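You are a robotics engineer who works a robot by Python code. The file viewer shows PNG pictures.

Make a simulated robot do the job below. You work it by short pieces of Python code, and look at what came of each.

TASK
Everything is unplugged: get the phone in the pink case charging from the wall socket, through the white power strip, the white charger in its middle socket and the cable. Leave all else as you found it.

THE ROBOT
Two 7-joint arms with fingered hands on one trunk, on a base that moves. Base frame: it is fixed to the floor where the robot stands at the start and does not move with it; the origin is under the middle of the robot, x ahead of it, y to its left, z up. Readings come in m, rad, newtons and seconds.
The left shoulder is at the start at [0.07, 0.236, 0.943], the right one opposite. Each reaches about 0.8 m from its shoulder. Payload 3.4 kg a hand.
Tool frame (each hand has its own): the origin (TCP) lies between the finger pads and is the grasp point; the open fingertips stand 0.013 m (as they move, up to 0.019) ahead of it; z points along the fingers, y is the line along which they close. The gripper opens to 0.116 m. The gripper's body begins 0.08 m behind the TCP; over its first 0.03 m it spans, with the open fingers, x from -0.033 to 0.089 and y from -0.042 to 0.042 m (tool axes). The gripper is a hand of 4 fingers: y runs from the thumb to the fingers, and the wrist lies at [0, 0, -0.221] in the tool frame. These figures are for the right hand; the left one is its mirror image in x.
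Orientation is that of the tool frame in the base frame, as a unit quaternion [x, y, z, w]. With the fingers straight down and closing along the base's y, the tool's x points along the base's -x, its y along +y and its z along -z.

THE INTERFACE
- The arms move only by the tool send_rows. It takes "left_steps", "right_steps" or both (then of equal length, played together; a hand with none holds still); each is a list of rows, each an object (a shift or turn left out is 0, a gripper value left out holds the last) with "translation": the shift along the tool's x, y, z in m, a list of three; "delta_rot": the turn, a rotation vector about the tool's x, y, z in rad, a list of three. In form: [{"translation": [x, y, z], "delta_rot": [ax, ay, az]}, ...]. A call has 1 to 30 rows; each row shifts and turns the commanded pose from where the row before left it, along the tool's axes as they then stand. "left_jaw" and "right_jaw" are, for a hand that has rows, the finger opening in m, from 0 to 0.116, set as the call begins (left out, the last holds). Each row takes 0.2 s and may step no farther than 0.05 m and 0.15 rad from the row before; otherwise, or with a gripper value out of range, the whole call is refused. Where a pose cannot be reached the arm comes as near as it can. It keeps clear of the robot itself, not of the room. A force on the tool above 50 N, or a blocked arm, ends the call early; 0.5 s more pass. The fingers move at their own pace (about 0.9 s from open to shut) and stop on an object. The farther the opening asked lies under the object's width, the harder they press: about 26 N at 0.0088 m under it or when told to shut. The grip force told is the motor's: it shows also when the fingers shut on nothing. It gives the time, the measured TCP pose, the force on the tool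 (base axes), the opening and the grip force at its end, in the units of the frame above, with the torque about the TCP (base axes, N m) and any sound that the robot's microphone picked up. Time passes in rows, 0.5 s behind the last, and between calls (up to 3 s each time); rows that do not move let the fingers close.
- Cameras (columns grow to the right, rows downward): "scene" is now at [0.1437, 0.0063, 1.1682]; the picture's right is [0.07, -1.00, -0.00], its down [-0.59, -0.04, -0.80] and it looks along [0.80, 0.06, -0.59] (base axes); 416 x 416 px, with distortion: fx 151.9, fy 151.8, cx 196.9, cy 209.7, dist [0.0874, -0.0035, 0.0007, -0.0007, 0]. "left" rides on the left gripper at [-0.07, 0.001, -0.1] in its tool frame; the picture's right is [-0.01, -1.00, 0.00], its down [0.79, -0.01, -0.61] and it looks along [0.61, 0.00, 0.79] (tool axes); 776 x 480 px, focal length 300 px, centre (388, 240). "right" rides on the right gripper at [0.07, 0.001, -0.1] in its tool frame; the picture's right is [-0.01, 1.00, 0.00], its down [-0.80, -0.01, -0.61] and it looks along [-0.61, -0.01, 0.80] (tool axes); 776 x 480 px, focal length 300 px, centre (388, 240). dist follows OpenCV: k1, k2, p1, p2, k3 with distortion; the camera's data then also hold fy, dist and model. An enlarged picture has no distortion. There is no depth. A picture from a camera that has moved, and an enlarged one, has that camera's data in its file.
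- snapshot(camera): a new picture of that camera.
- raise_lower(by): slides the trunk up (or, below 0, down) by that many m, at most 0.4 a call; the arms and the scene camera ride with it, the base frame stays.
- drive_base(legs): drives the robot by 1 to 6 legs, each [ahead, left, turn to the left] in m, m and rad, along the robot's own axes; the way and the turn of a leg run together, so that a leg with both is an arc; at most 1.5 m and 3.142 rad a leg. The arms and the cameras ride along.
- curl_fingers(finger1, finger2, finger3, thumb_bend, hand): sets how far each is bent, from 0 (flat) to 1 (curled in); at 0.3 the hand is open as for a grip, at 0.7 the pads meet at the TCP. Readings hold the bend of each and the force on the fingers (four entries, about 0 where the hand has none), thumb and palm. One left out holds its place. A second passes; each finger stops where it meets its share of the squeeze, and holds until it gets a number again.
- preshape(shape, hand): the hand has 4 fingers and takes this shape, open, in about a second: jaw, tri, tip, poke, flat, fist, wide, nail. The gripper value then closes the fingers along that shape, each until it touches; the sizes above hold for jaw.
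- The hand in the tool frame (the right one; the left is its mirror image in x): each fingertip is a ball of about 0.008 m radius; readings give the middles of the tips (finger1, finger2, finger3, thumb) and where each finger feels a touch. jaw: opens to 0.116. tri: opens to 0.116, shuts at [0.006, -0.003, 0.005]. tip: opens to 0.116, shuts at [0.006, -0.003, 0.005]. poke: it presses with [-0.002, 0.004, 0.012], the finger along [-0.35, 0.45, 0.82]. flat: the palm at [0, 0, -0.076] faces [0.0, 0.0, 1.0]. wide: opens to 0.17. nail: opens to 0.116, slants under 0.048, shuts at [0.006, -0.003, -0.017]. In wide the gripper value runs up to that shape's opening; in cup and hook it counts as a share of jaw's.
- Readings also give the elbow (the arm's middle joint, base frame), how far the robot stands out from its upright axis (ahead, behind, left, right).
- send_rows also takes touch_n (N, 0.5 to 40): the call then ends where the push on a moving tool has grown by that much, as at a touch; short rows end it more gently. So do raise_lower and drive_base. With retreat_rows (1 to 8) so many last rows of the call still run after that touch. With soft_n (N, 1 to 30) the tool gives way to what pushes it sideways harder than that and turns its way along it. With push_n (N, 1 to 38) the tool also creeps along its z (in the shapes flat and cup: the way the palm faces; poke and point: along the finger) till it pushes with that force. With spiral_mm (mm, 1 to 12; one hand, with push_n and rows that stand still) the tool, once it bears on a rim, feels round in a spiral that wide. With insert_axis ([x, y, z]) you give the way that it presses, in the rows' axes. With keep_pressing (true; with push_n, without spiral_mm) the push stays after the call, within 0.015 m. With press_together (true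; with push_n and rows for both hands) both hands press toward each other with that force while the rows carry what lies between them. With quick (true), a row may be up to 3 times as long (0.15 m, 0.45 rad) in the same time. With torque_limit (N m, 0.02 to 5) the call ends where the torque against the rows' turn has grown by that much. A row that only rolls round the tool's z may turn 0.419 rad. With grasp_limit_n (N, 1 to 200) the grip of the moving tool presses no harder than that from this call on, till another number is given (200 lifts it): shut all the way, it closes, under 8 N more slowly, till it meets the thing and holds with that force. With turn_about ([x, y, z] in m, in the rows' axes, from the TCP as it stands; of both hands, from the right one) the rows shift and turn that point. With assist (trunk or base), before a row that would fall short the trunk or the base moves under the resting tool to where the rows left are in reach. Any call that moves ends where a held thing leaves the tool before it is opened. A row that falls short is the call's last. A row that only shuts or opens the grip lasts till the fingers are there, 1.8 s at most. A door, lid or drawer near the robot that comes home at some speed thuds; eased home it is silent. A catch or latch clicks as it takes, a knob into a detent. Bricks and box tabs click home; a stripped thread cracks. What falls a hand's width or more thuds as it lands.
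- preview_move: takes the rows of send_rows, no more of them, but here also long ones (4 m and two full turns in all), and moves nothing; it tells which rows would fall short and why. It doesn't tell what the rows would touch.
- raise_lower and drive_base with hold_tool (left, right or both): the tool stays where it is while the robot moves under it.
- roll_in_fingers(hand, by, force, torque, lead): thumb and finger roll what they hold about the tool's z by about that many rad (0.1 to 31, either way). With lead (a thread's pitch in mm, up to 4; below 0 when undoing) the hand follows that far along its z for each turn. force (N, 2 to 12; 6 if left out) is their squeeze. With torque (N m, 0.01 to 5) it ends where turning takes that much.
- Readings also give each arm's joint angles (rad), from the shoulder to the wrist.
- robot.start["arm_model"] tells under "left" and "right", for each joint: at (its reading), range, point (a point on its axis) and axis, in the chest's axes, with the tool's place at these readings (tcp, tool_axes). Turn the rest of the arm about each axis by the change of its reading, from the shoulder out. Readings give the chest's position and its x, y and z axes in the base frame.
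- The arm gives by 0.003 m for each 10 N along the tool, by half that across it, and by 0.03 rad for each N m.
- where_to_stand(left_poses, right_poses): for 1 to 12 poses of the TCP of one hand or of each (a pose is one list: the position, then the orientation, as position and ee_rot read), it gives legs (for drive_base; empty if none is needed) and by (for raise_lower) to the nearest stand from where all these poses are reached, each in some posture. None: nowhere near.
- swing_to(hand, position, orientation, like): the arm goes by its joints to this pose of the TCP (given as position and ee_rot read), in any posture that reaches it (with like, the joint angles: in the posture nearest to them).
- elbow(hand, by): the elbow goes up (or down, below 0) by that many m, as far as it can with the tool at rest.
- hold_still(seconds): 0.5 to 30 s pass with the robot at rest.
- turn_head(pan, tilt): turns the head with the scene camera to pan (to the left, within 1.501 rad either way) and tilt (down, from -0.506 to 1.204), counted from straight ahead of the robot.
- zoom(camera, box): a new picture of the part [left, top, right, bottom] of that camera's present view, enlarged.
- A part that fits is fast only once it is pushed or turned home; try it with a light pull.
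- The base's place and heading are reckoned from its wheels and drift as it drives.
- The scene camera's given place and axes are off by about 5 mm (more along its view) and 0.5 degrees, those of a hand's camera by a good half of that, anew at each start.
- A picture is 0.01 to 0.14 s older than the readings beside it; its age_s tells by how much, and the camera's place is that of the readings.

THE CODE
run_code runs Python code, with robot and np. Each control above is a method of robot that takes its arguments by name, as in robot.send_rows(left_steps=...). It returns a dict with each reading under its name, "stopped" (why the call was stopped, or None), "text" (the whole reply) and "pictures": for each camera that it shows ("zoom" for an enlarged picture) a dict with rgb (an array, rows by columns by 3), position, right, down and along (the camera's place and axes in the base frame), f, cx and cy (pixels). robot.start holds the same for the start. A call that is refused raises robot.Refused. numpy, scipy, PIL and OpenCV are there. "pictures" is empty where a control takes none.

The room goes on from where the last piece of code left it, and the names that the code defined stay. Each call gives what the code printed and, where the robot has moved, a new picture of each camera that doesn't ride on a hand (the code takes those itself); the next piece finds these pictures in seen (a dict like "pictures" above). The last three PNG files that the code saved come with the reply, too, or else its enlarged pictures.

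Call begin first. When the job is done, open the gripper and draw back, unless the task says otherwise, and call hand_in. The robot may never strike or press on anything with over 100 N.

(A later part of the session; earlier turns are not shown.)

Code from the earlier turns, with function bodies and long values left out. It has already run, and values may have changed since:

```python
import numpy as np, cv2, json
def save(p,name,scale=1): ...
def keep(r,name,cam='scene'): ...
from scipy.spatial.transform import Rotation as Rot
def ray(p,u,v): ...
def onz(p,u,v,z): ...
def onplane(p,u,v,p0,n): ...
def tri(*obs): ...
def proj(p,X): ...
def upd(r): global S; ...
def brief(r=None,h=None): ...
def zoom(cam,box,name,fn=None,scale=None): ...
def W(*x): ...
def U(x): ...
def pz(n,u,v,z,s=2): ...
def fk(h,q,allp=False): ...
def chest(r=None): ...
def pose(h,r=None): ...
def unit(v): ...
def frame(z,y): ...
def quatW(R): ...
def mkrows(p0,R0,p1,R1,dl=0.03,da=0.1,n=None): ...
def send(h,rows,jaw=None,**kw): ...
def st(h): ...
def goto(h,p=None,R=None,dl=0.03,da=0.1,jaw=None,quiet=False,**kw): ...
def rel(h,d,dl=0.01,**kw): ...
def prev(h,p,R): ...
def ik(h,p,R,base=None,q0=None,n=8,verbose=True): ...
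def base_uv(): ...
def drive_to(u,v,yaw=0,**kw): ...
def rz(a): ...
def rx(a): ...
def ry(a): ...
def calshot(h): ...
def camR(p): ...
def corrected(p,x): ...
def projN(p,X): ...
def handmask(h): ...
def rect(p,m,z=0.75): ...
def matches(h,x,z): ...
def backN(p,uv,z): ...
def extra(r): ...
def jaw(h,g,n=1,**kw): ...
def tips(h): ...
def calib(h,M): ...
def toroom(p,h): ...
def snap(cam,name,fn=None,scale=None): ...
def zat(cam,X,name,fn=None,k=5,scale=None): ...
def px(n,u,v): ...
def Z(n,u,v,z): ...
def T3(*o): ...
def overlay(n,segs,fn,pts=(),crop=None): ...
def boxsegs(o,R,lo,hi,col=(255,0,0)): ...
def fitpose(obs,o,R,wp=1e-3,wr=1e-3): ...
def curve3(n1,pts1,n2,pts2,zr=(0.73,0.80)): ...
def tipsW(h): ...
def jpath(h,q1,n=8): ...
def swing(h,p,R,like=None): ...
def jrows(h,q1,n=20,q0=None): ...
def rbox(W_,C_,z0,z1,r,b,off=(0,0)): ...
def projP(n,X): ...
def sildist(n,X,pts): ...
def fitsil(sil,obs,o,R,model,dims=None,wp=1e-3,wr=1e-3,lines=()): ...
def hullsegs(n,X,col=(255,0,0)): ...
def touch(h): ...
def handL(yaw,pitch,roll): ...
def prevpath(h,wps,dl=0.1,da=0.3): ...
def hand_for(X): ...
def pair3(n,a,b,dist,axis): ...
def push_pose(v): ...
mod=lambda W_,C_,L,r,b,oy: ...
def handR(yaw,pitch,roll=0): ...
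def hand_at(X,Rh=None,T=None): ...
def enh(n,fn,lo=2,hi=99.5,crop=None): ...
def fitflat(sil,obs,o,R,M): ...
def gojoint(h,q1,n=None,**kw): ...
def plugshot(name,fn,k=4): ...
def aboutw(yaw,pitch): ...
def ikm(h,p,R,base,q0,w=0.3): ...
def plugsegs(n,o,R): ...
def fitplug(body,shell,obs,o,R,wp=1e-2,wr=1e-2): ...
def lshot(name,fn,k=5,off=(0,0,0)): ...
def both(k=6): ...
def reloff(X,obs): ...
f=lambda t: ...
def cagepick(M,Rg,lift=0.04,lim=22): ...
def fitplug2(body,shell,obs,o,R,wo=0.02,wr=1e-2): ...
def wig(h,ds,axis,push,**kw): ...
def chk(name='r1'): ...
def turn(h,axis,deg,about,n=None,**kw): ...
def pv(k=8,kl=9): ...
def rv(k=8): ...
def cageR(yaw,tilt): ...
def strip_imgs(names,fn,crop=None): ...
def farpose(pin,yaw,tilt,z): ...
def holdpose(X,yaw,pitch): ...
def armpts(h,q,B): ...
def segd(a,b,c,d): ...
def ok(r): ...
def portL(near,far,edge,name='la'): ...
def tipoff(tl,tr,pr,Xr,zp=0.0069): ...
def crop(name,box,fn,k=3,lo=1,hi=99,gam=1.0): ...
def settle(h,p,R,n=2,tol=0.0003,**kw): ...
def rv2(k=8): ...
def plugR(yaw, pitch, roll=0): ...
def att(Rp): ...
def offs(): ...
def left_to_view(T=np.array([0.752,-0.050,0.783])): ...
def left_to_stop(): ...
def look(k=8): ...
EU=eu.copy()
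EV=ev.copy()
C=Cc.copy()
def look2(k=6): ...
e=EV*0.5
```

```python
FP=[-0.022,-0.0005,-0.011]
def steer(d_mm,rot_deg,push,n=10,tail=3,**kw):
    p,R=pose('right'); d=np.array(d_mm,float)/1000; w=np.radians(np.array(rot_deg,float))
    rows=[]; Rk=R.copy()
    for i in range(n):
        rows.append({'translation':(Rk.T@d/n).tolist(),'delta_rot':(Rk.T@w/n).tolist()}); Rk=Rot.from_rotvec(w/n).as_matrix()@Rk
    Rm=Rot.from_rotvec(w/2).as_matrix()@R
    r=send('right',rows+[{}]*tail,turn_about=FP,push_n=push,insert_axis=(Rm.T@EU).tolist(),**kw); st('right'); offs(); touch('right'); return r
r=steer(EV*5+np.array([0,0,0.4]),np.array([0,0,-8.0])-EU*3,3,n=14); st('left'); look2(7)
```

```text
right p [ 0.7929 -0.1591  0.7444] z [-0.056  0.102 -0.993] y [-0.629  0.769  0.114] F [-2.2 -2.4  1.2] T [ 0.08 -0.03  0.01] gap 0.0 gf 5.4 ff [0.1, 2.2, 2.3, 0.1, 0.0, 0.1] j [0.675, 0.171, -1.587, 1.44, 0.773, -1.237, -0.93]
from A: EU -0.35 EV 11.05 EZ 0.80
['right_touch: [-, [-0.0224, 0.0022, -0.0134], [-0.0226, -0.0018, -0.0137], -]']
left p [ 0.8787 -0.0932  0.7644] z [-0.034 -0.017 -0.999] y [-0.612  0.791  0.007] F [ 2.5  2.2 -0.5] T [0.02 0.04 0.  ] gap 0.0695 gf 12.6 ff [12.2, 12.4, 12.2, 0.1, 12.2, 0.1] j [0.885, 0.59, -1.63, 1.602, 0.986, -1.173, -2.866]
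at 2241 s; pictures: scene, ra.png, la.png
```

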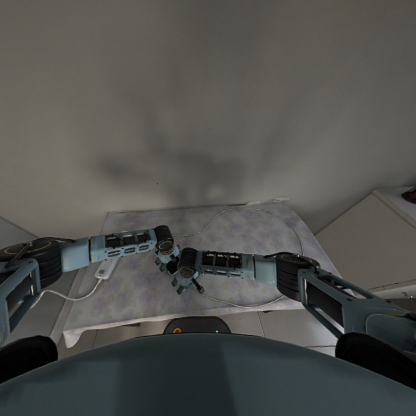

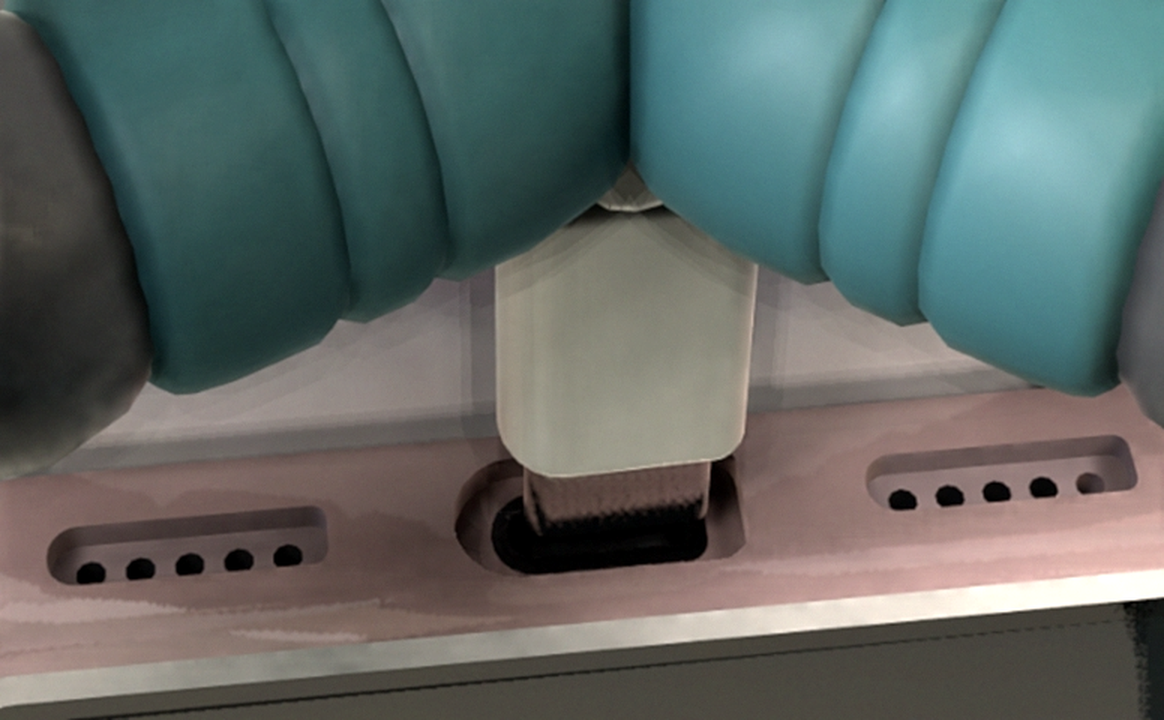

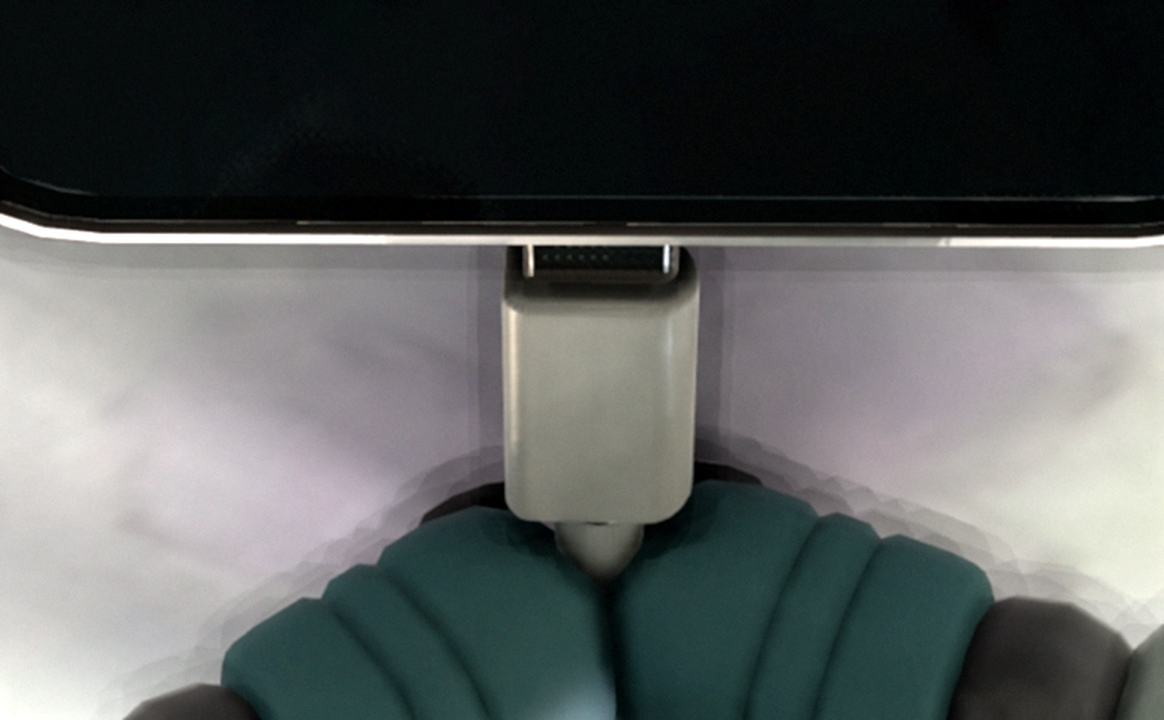

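```python
def look3():
    p,R=pose('right'); X=C-EU*0.0735+[0,0,0.7555]
    z=zat('right',p+R@np.array([-0.052,0,-0.009]),'ra','ra.png',k=16); enh('ra','ra.png',0.5,99.5); crop('ra',(0,0,1164,720),'ra.png',k=1,gam=0.6)
    zat('left',C-EU*0.088+[0,0,0.757],'la','la.png',k=9); enh('la','la.png',0.5,99.5)
look3(); 
import shutil; shutil.copy('ra.png','ra0.png')
r=rel('right',-EU*0.0015,dl=0.0004); r=send('right',[{}]*3); st('right'); st('left'); look3()
```

```text
right p [ 0.7912 -0.1583  0.7443] z [-0.055  0.102 -0.993] y [-0.63   0.768  0.114] F [-1.  -0.7  0.2] T [0.   0.   0.02] gap 0.0 gf 5.2 ff [0.1, 1.6, 1.8, 0.1, 0.1, 0.1] j [0.674, 0.175, -1.587, 1.447, 0.771, -1.241, -0.927]
right p [ 0.7911 -0.1586  0.7444] z [-0.056  0.101 -0.993] y [-0.63   0.768  0.114] F [-0.9 -0.7 -0.1] T [ 0.04 -0.02  0.06] gap 0.0 gf 5.3 ff [0.0, 1.6, 1.8, 0.0, 0.0, 0.1] j [0.675, 0.175, -1.587, 1.449, 0.771, -1.241, -0.927]
left p [ 0.8785 -0.0935  0.7644] z [-0.034 -0.018 -0.999] y [-0.613  0.79   0.007] F [0.3 0.6 0.2] T [ 0.   -0.01 -0.03] gap 0.0695 gf 13.3 ff [12.1, 12.3, 12.2, 0.1, 12.2, 0.1] j [0.883, 0.59, -1.63, 1.602, 0.986, -1.173, -2.864]
at 2243 s; pictures: scene, ra0.png, ra.png, la.png
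```

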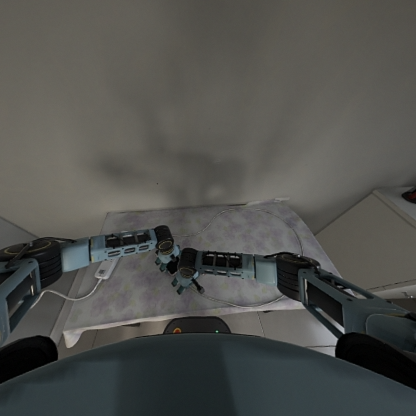

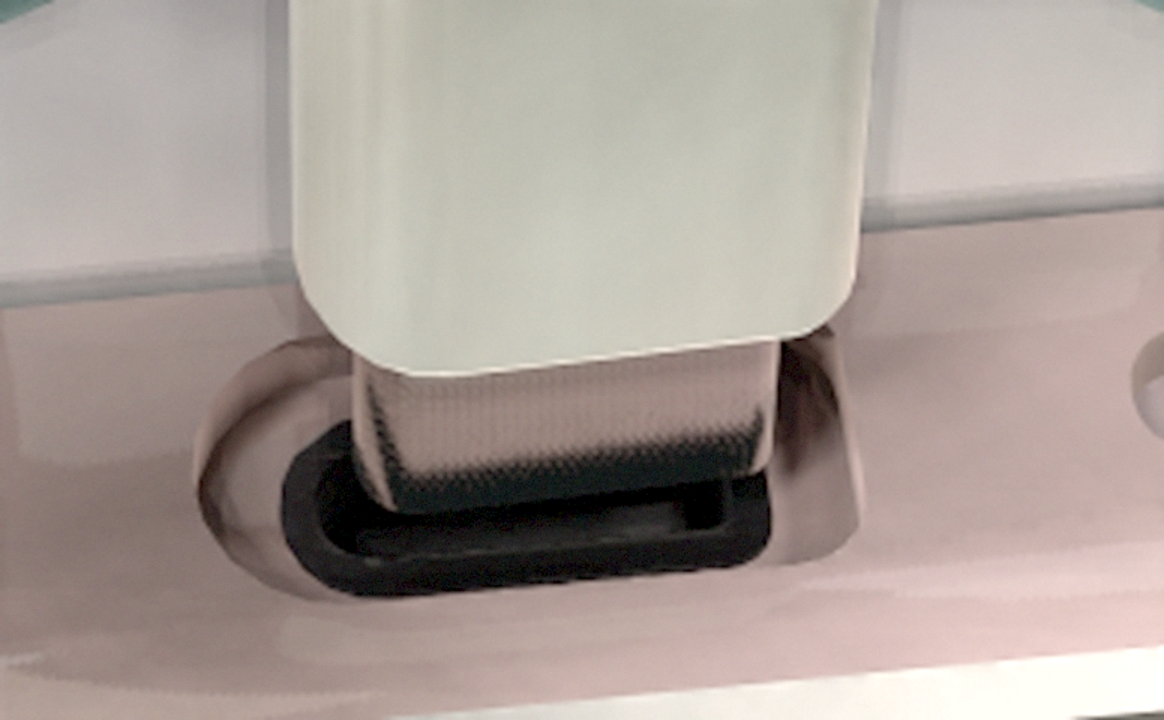

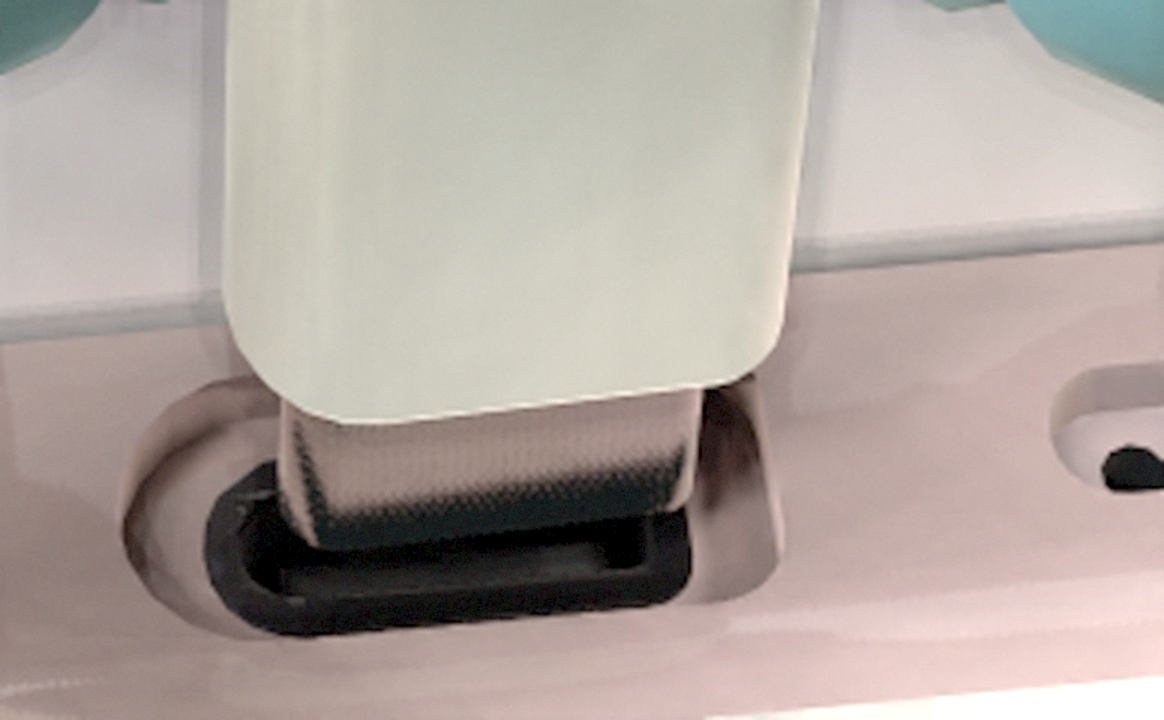

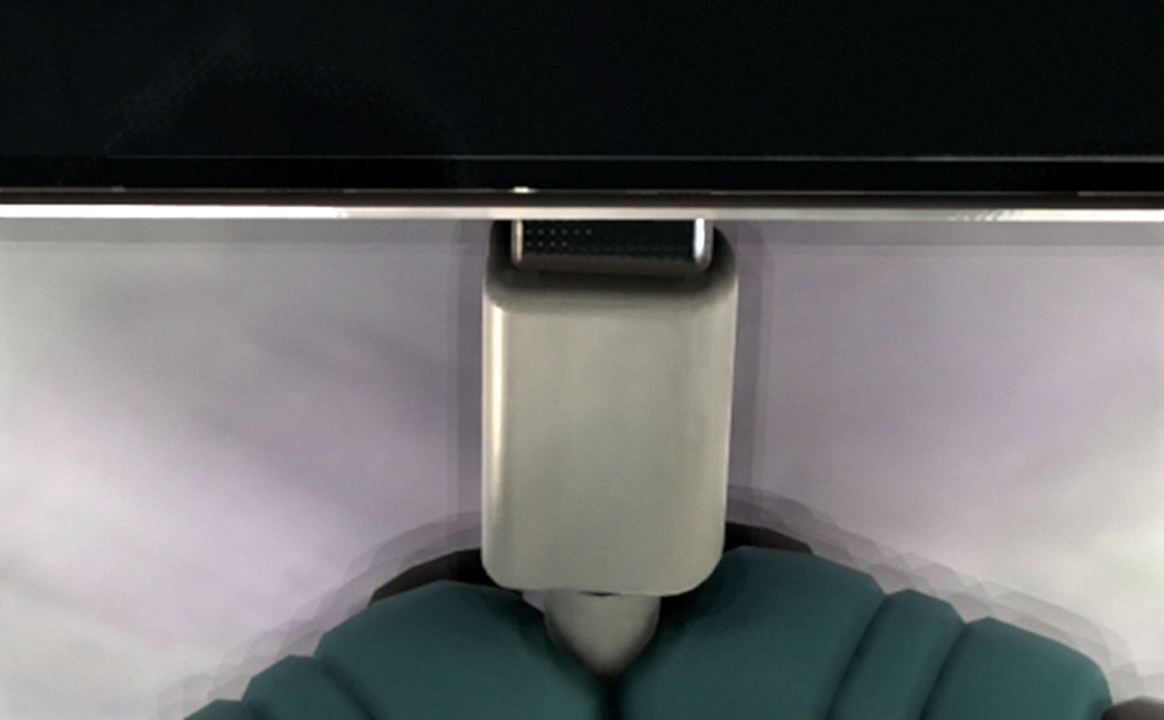

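```python
r=rel('right',-EU*0.0006-EV*0.001,dl=0.0003); r=send('right',[{}]*3); st('right'); look3()
```

```text
right p [ 0.792  -0.1603  0.7437] z [-0.055  0.102 -0.993] y [-0.63   0.768  0.114] F [-0.6 -0.3 -0.5] T [ 0.04 -0.02  0.01] gap 0.0 gf 4.5 ff [0.0, 1.9, 1.5, 0.0, 0.0, 0.0] j [0.675, 0.178, -1.585, 1.449, 0.773, -1.241, -0.93]
right p [ 0.7922 -0.1605  0.7438] z [-0.055  0.102 -0.993] y [-0.63   0.768  0.114] F [-1.7 -1.4  0.3] T [ 0.01 -0.02 -0.02] gap 0.0 gf 4.6 ff [0.0, 1.8, 1.4, 0.1, 0.0, 0.0] j [0.675, 0.178, -1.585, 1.449, 0.773, -1.241, -0.93]
at 2244 s; pictures: scene, ra.png, la.png
```

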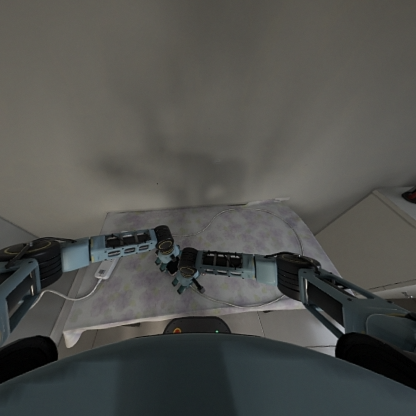

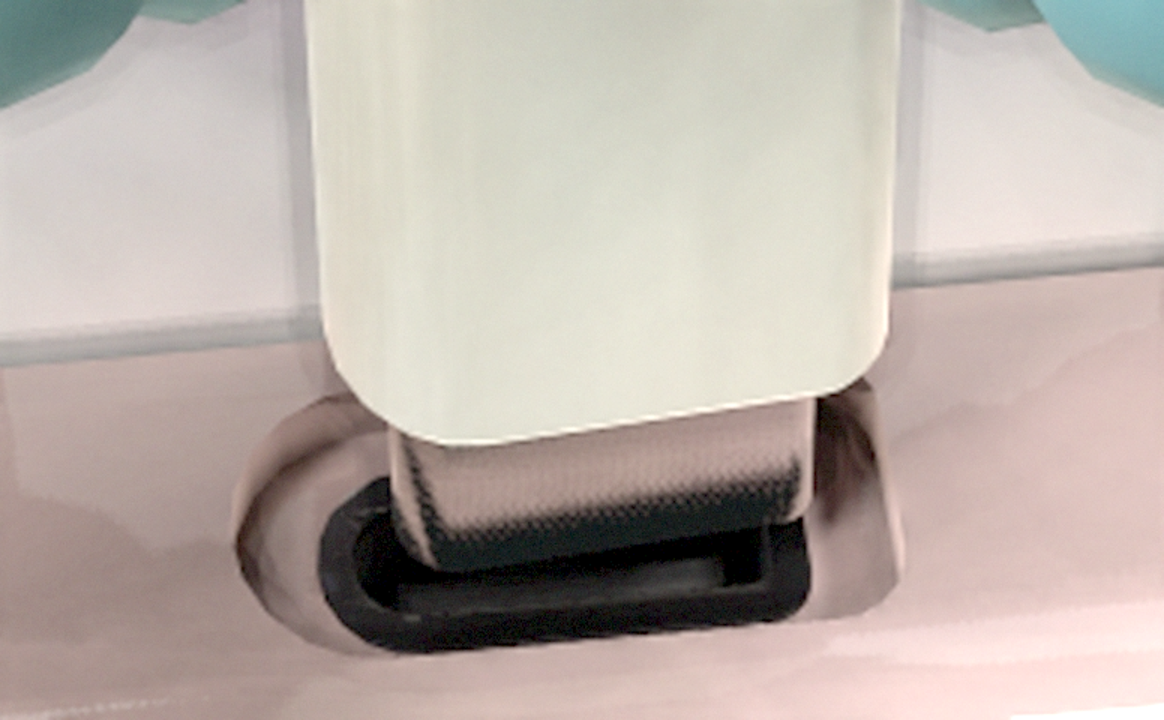

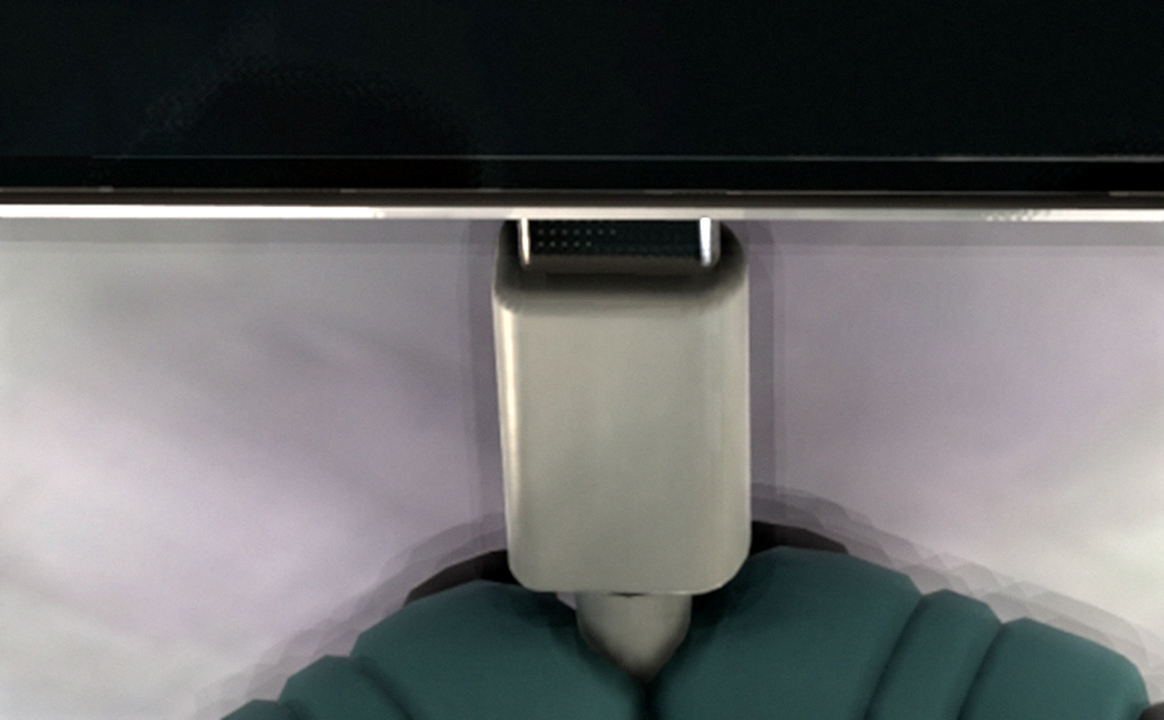

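```python
r=rel('right',-EU*0.001,dl=0.0003); r=send('right',[{}]*3); st('right'); look3()
```

```text
right p [ 0.7916 -0.1599  0.7432] z [-0.056  0.101 -0.993] y [-0.63   0.768  0.114] F [ 0.   0.  -0.1] T [ 0.01 -0.01 -0.01] gap 0.0 gf 5.4 ff [0.0, 1.6, 1.5, 0.1, 0.0, 0.0] j [0.674, 0.18, -1.587, 1.452, 0.771, -1.241, -0.929]
right p [ 0.7915 -0.1599  0.7433] z [-0.056  0.101 -0.993] y [-0.63   0.768  0.114] F [-0.9  0.1 -0.7] T [ 0.04 -0.02  0.05] gap 0.0 gf 5.0 ff [0.0, 1.8, 1.6, 0.0, 0.1, 0.0] j [0.674, 0.18, -1.587, 1.452, 0.771, -1.241, -0.929]
at 2246 s; pictures: scene, ra.png, la.png
```

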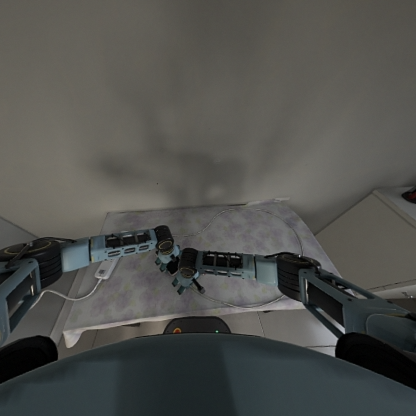

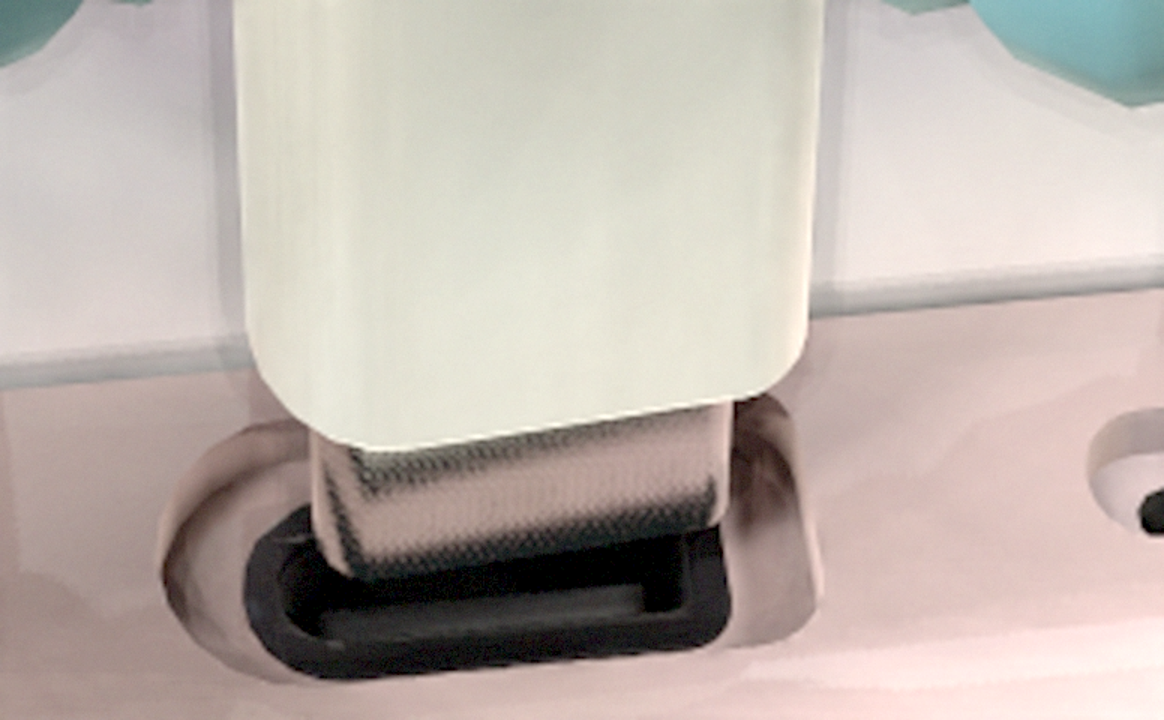

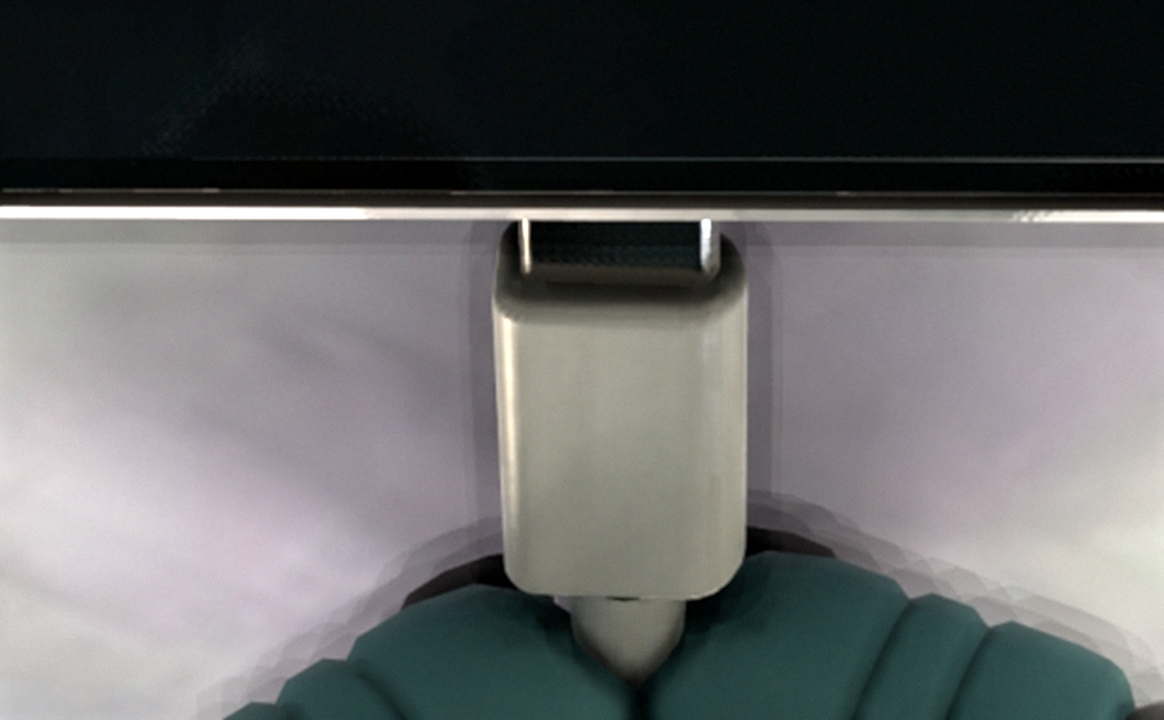

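```python
p,R=pose('right'); X=p+R@np.array([-0.052,0,-0.009])
for nm in ['la','ra']:
    print(nm,[ (projP(nm,X+1e-3*e)-projP(nm,X)).round(1) for e in (EU,EV,np.array([0,0,1.]))])
r=rel('right',-EV*0.00055,dl=0.0002); r=send('right',[{}]*3); st('right'); look3()
```

```text
la [array([  0.5, -16.1]), array([-24.5,  -0.2]), array([ 0.2, 19.3])]
ra [array([-1.7, 30. ]), array([50.3, -4.2]), array([ 6.5, 43.6])]
right p [ 0.792  -0.1611  0.7439] z [-0.056  0.101 -0.993] y [-0.63   0.768  0.114] F [-0.3 -0.4 -0.5] T [ 0.01 -0.03 -0.02] gap 0.0 gf 4.6 ff [0.0, 1.9, 1.5, 0.0, 0.0, 0.0] j [0.674, 0.182, -1.587, 1.45, 0.773, -1.239, -0.93]
right p [ 0.792  -0.1611  0.7439] z [-0.055  0.102 -0.993] y [-0.63   0.768  0.114] F [-0.5 -0.7  0.4] T [ 0.05 -0.01  0.01] gap 0.0 gf 5.5 ff [0.0, 2.0, 1.6, 0.1, 0.0, 0.0] j [0.674, 0.182, -1.587, 1.45, 0.773, -1.239, -0.93]
at 2248 s; pictures: scene, ra.png, la.png
```

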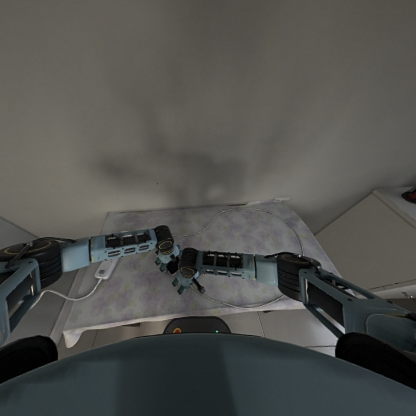

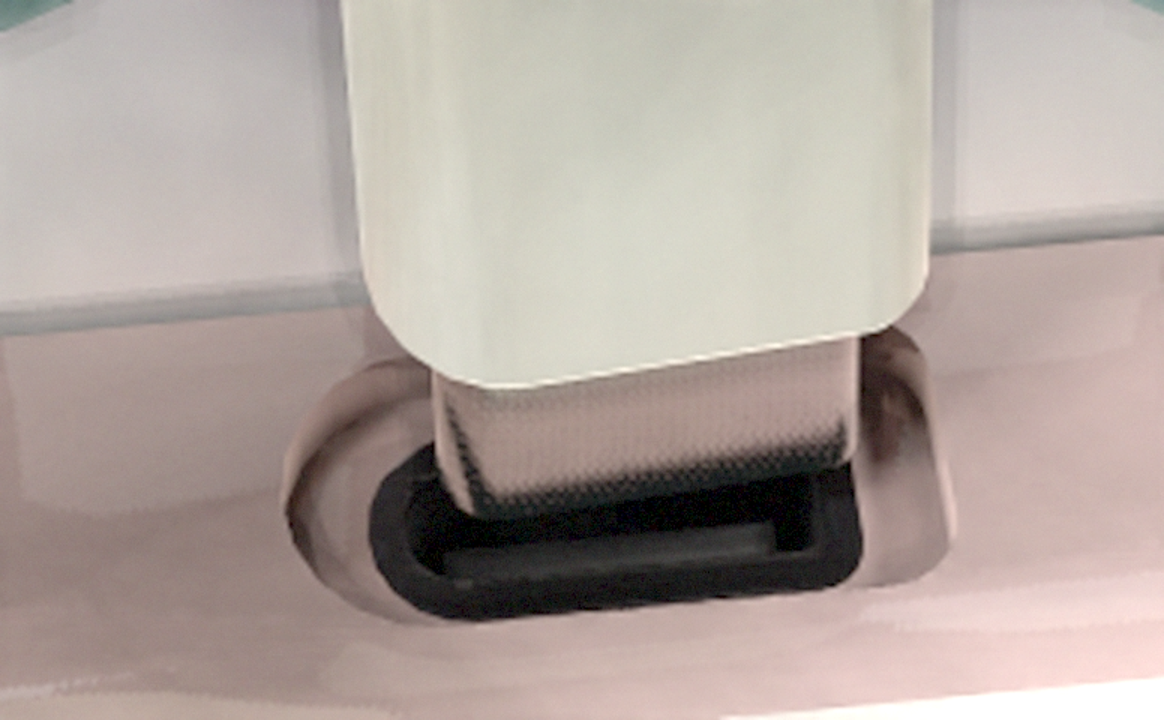

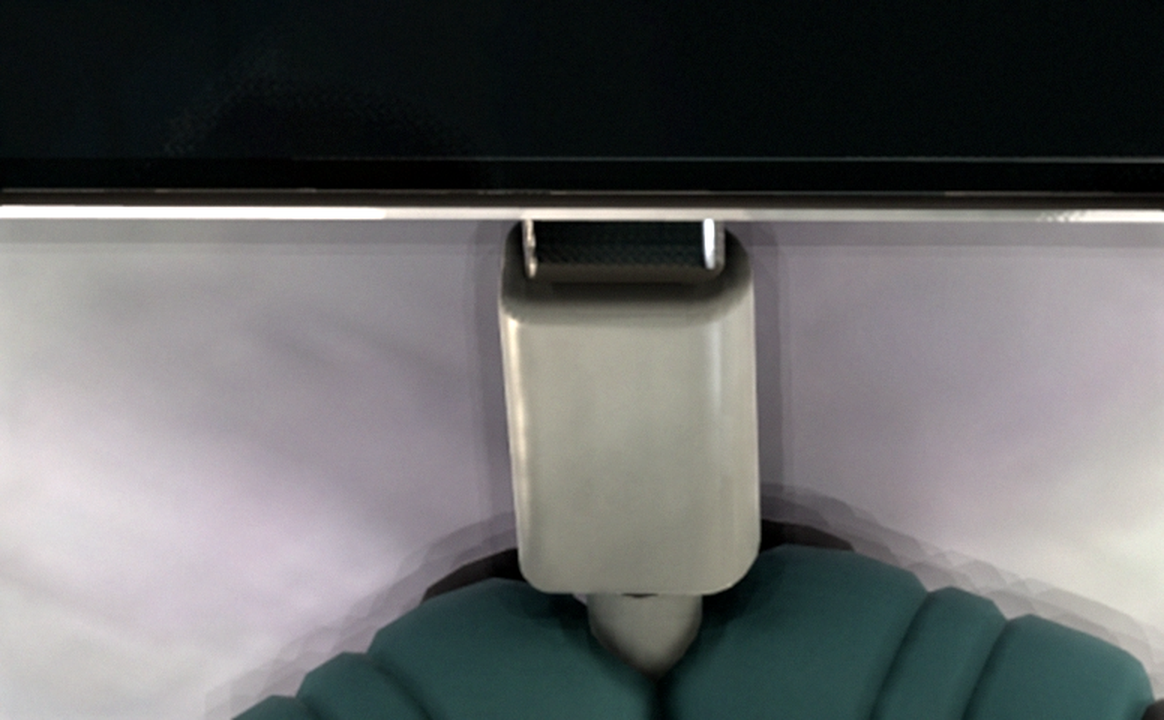

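```python
r=rel('right',-EU*0.001,dl=0.0003); r=send('right',[{}]*3); st('right'); look3()
```

```text
right p [ 0.7915 -0.1613  0.7438] z [-0.056  0.101 -0.993] y [-0.63   0.768  0.114] F [-0.4 -0.3  0.8] T [-0.05  0.    0.  ] gap 0.0 gf 10.6 ff [0.1, 1.9, 1.7, 0.1, 0.1, 0.0] j [0.674, 0.182, -1.587, 1.452, 0.771, -1.239, -0.93]
right p [ 0.7916 -0.1613  0.7439] z [-0.056  0.101 -0.993] y [-0.63   0.768  0.114] F [-0.3  0.3  0.7] T [0.   0.   0.02] gap 0.0 gf 11.2 ff [0.0, 1.7, 1.9, 0.0, 0.0, 0.1] j [0.674, 0.182, -1.587, 1.452, 0.771, -1.239, -0.93]
at 2251 s; pictures: scene, ra.png, la.png
```

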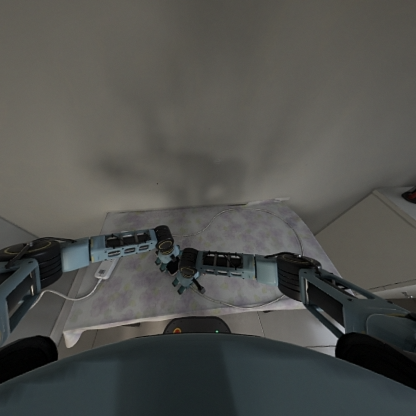

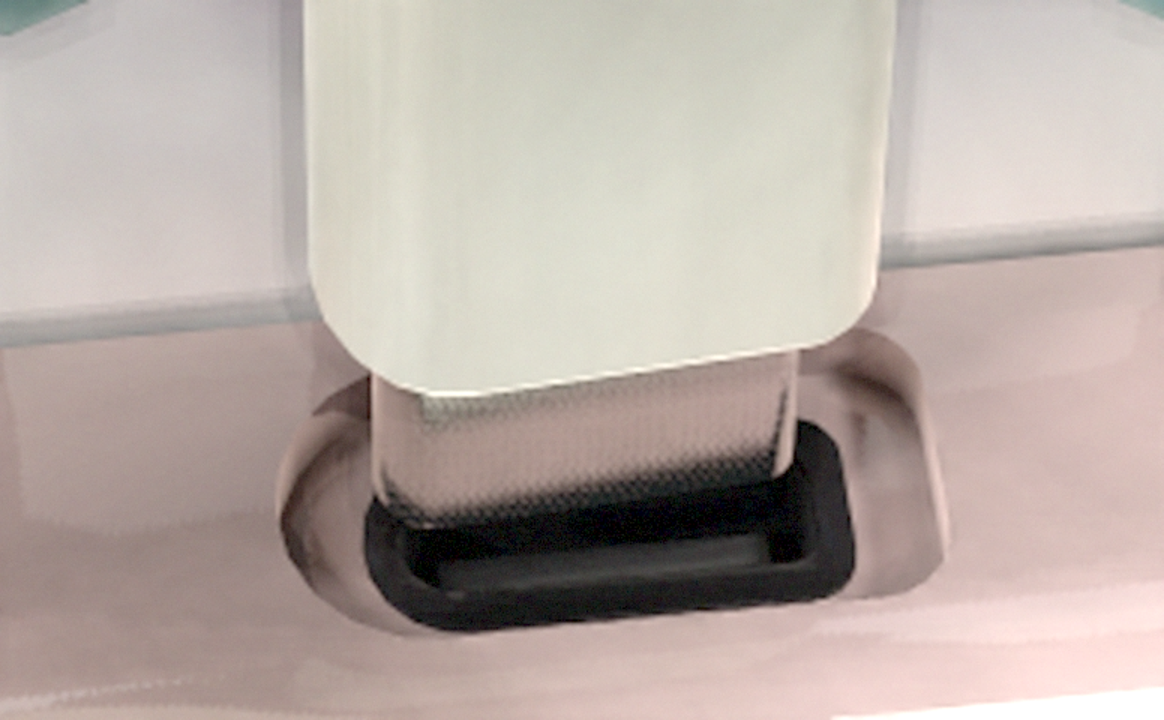

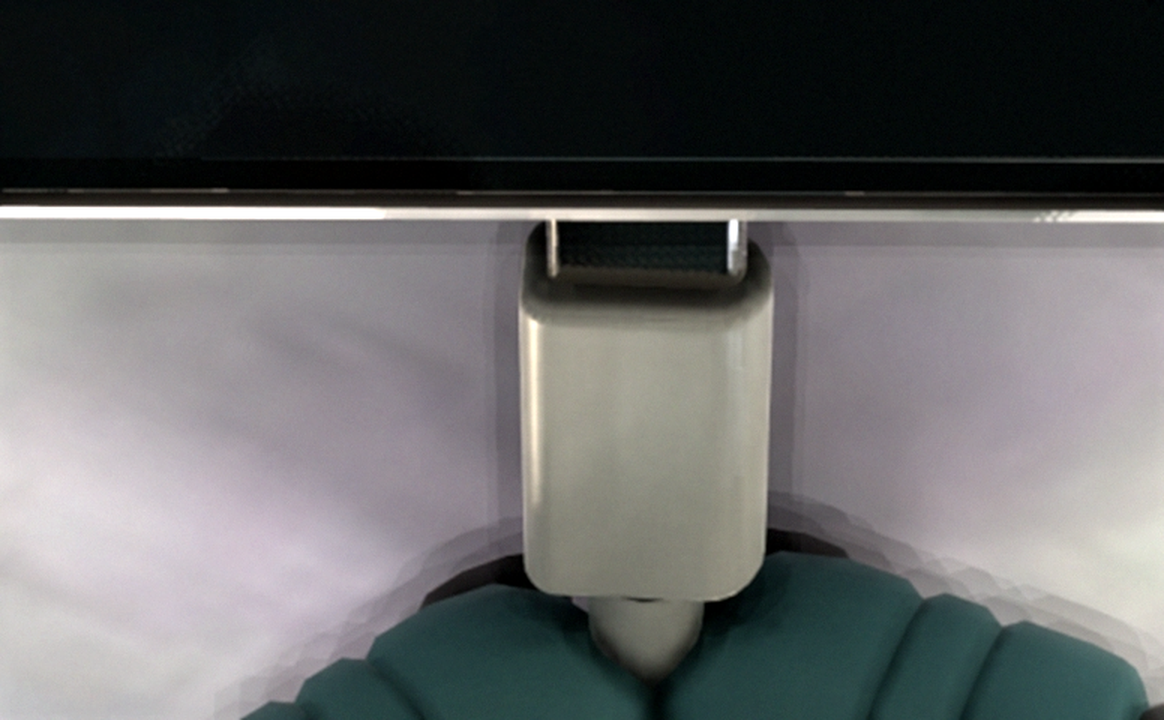

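```python
r=rel('right',EV*0.00055+np.array([0,0,0.00015]),dl=0.0002); r=send('right',[{}]*3); st('right'); look3()
```

```text
right p [ 0.7906 -0.1617  0.7432] z [-0.056  0.101 -0.993] y [-0.63   0.768  0.114] F [-0.1 -0.5  0.1] T [-0.02 -0.    0.  ] gap 0.0 gf 4.9 ff [0.1, 1.1, 1.6, 0.0, 0.0, 0.0] j [0.672, 0.183, -1.587, 1.456, 0.77, -1.239, -0.927]
right p [ 0.7907 -0.1615  0.7433] z [-0.056  0.101 -0.993] y [-0.63   0.768  0.114] F [ 0.   0.5 -1.1] T [ 0.03 -0.    0.01] gap 0.0 gf 4.8 ff [0.0, 1.2, 1.4, 0.1, 0.0, 0.0] j [0.672, 0.183, -1.587, 1.454, 0.77, -1.241, -0.927]
at 2253 s; pictures: scene, ra.png, la.png
```

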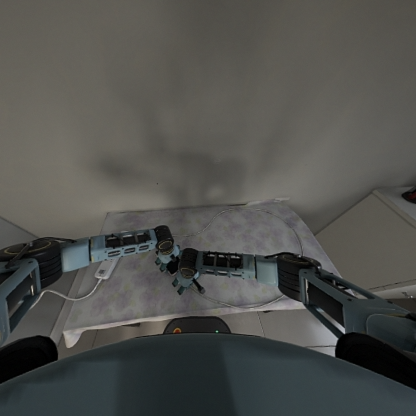

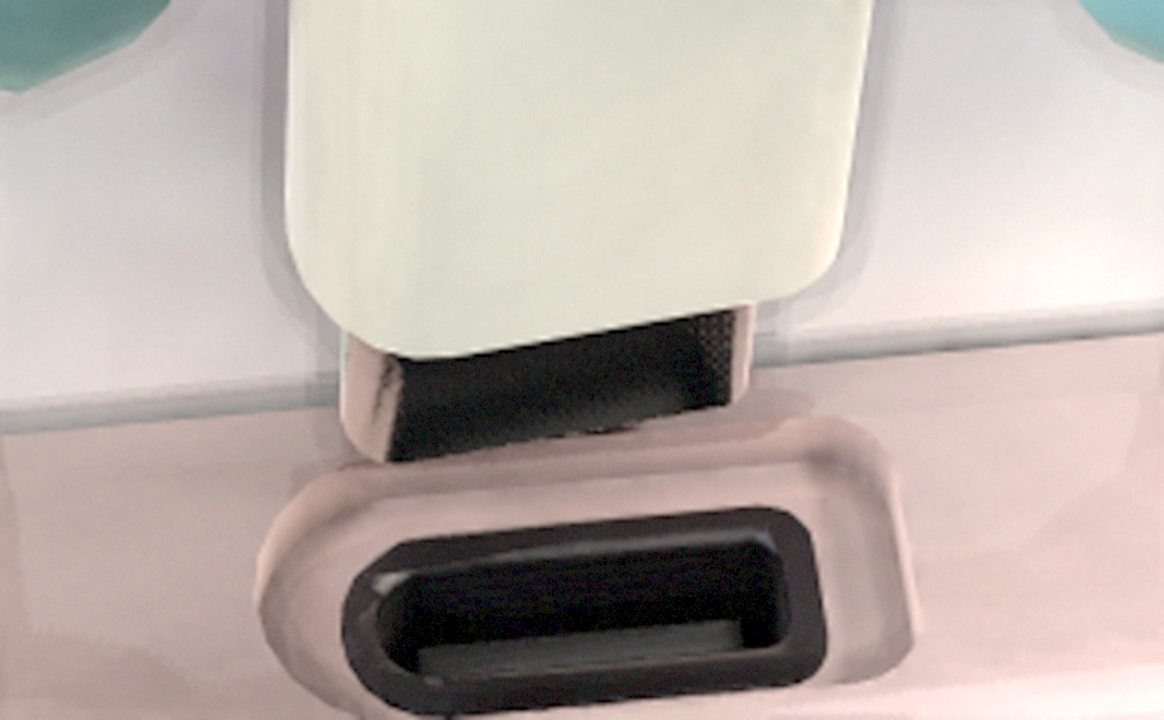

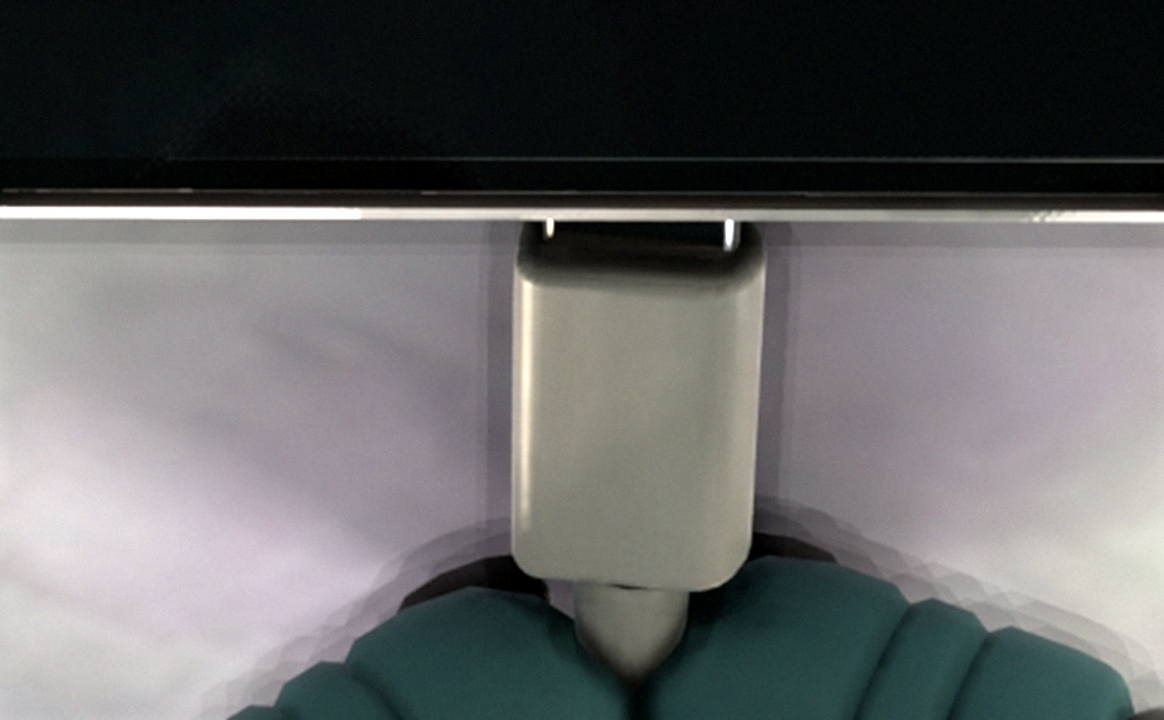

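```python
p,R=pose('right')
rows=[{'delta_rot':(R.T@EU*np.radians(2.0)/8).tolist(),'translation':(R.T@(-EU*0.0003+EV*0.0007+np.array([0,0,0.0029]))/8).tolist()}]*8+[{}]*3
r=send('right',rows,turn_about=[-0.051,0,-0.0085]); st('right'); look3()
```

```text
right p [ 0.7905 -0.1598  0.7462] z [-0.072  0.129 -0.989] y [-0.627  0.765  0.146] F [-0.3 -0.7  0.3] T [-0.02 -0.01  0.02] gap 0.0 gf 4.7 ff [0.0, 1.3, 1.5, 0.0, 0.1, 0.0] j [0.672, 0.195, -1.571, 1.461, 0.799, -1.225, -0.951]
at 2255 s; pictures: scene, ra.png, la.png
```

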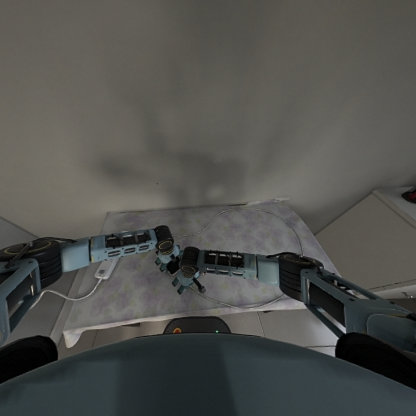

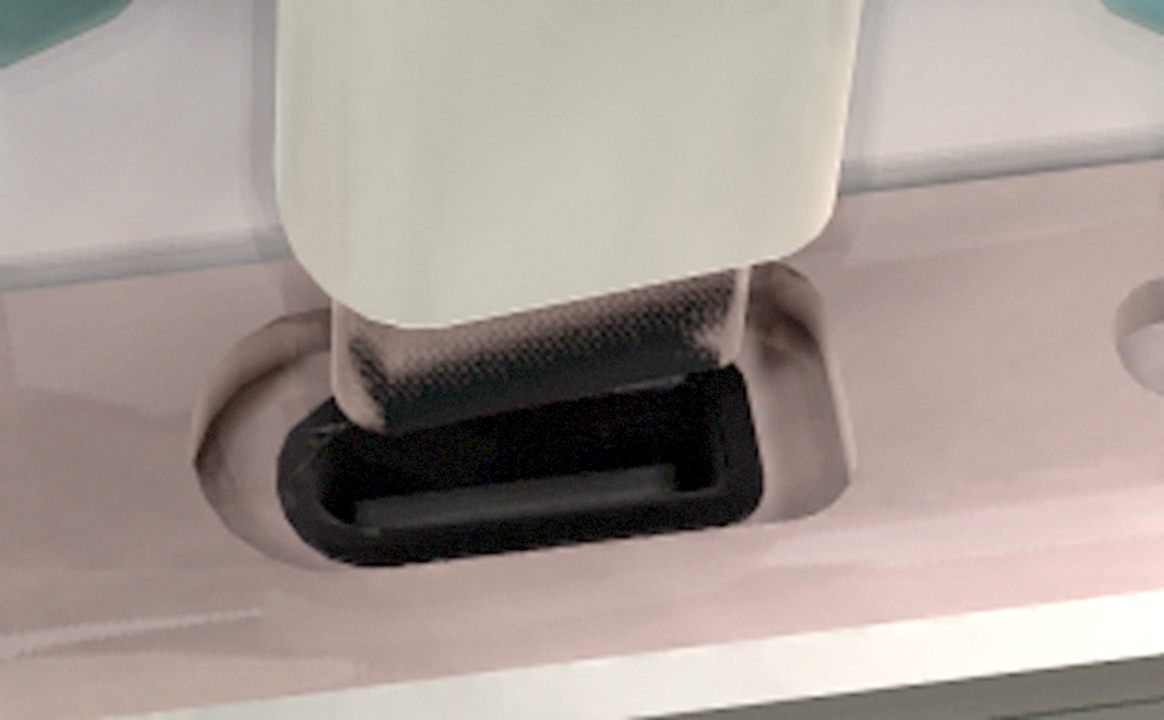

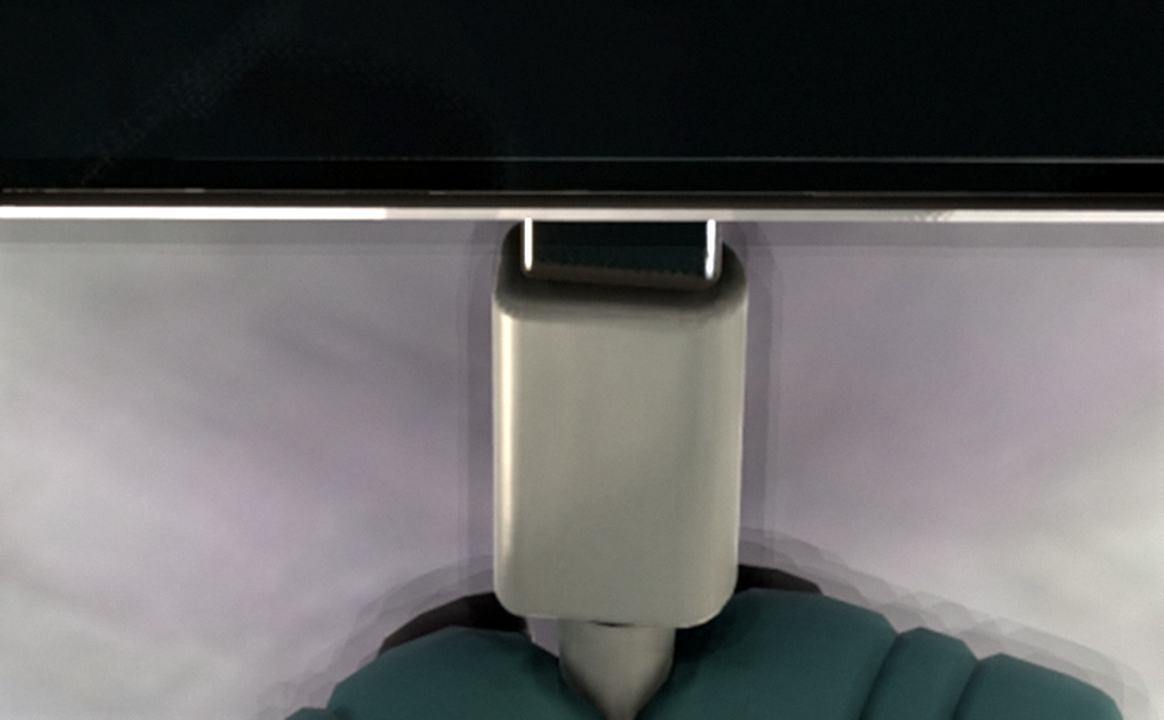

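```python
r=rel('right',-EV*0.0003+np.array([0,0,0.0008])-EU*0.0002,dl=0.0002); r=send('right',[{}]*3); st('right'); look3()
```

```text
right p [ 0.7913 -0.1606  0.747 ] z [-0.072  0.129 -0.989] y [-0.627  0.765  0.146] F [-1.  -0.9 -0.2] T [-0.02  0.01  0.03] gap 0.0 gf 5.4 ff [0.0, 1.3, 1.6, 0.0, 0.0, 0.0] j [0.674, 0.197, -1.571, 1.466, 0.801, -1.229, -0.951]
right p [ 0.7912 -0.1604  0.7471] z [-0.072  0.129 -0.989] y [-0.627  0.765  0.146] F [ 0.8  0.3 -0.3] T [-0.03 -0.01  0.01] gap 0.0 gf 4.6 ff [0.1, 1.1, 1.3, 0.0, 0.0, 0.0] j [0.674, 0.197, -1.571, 1.466, 0.801, -1.229, -0.951]
at 2260 s; pictures: scene, ra.png, la.png
```

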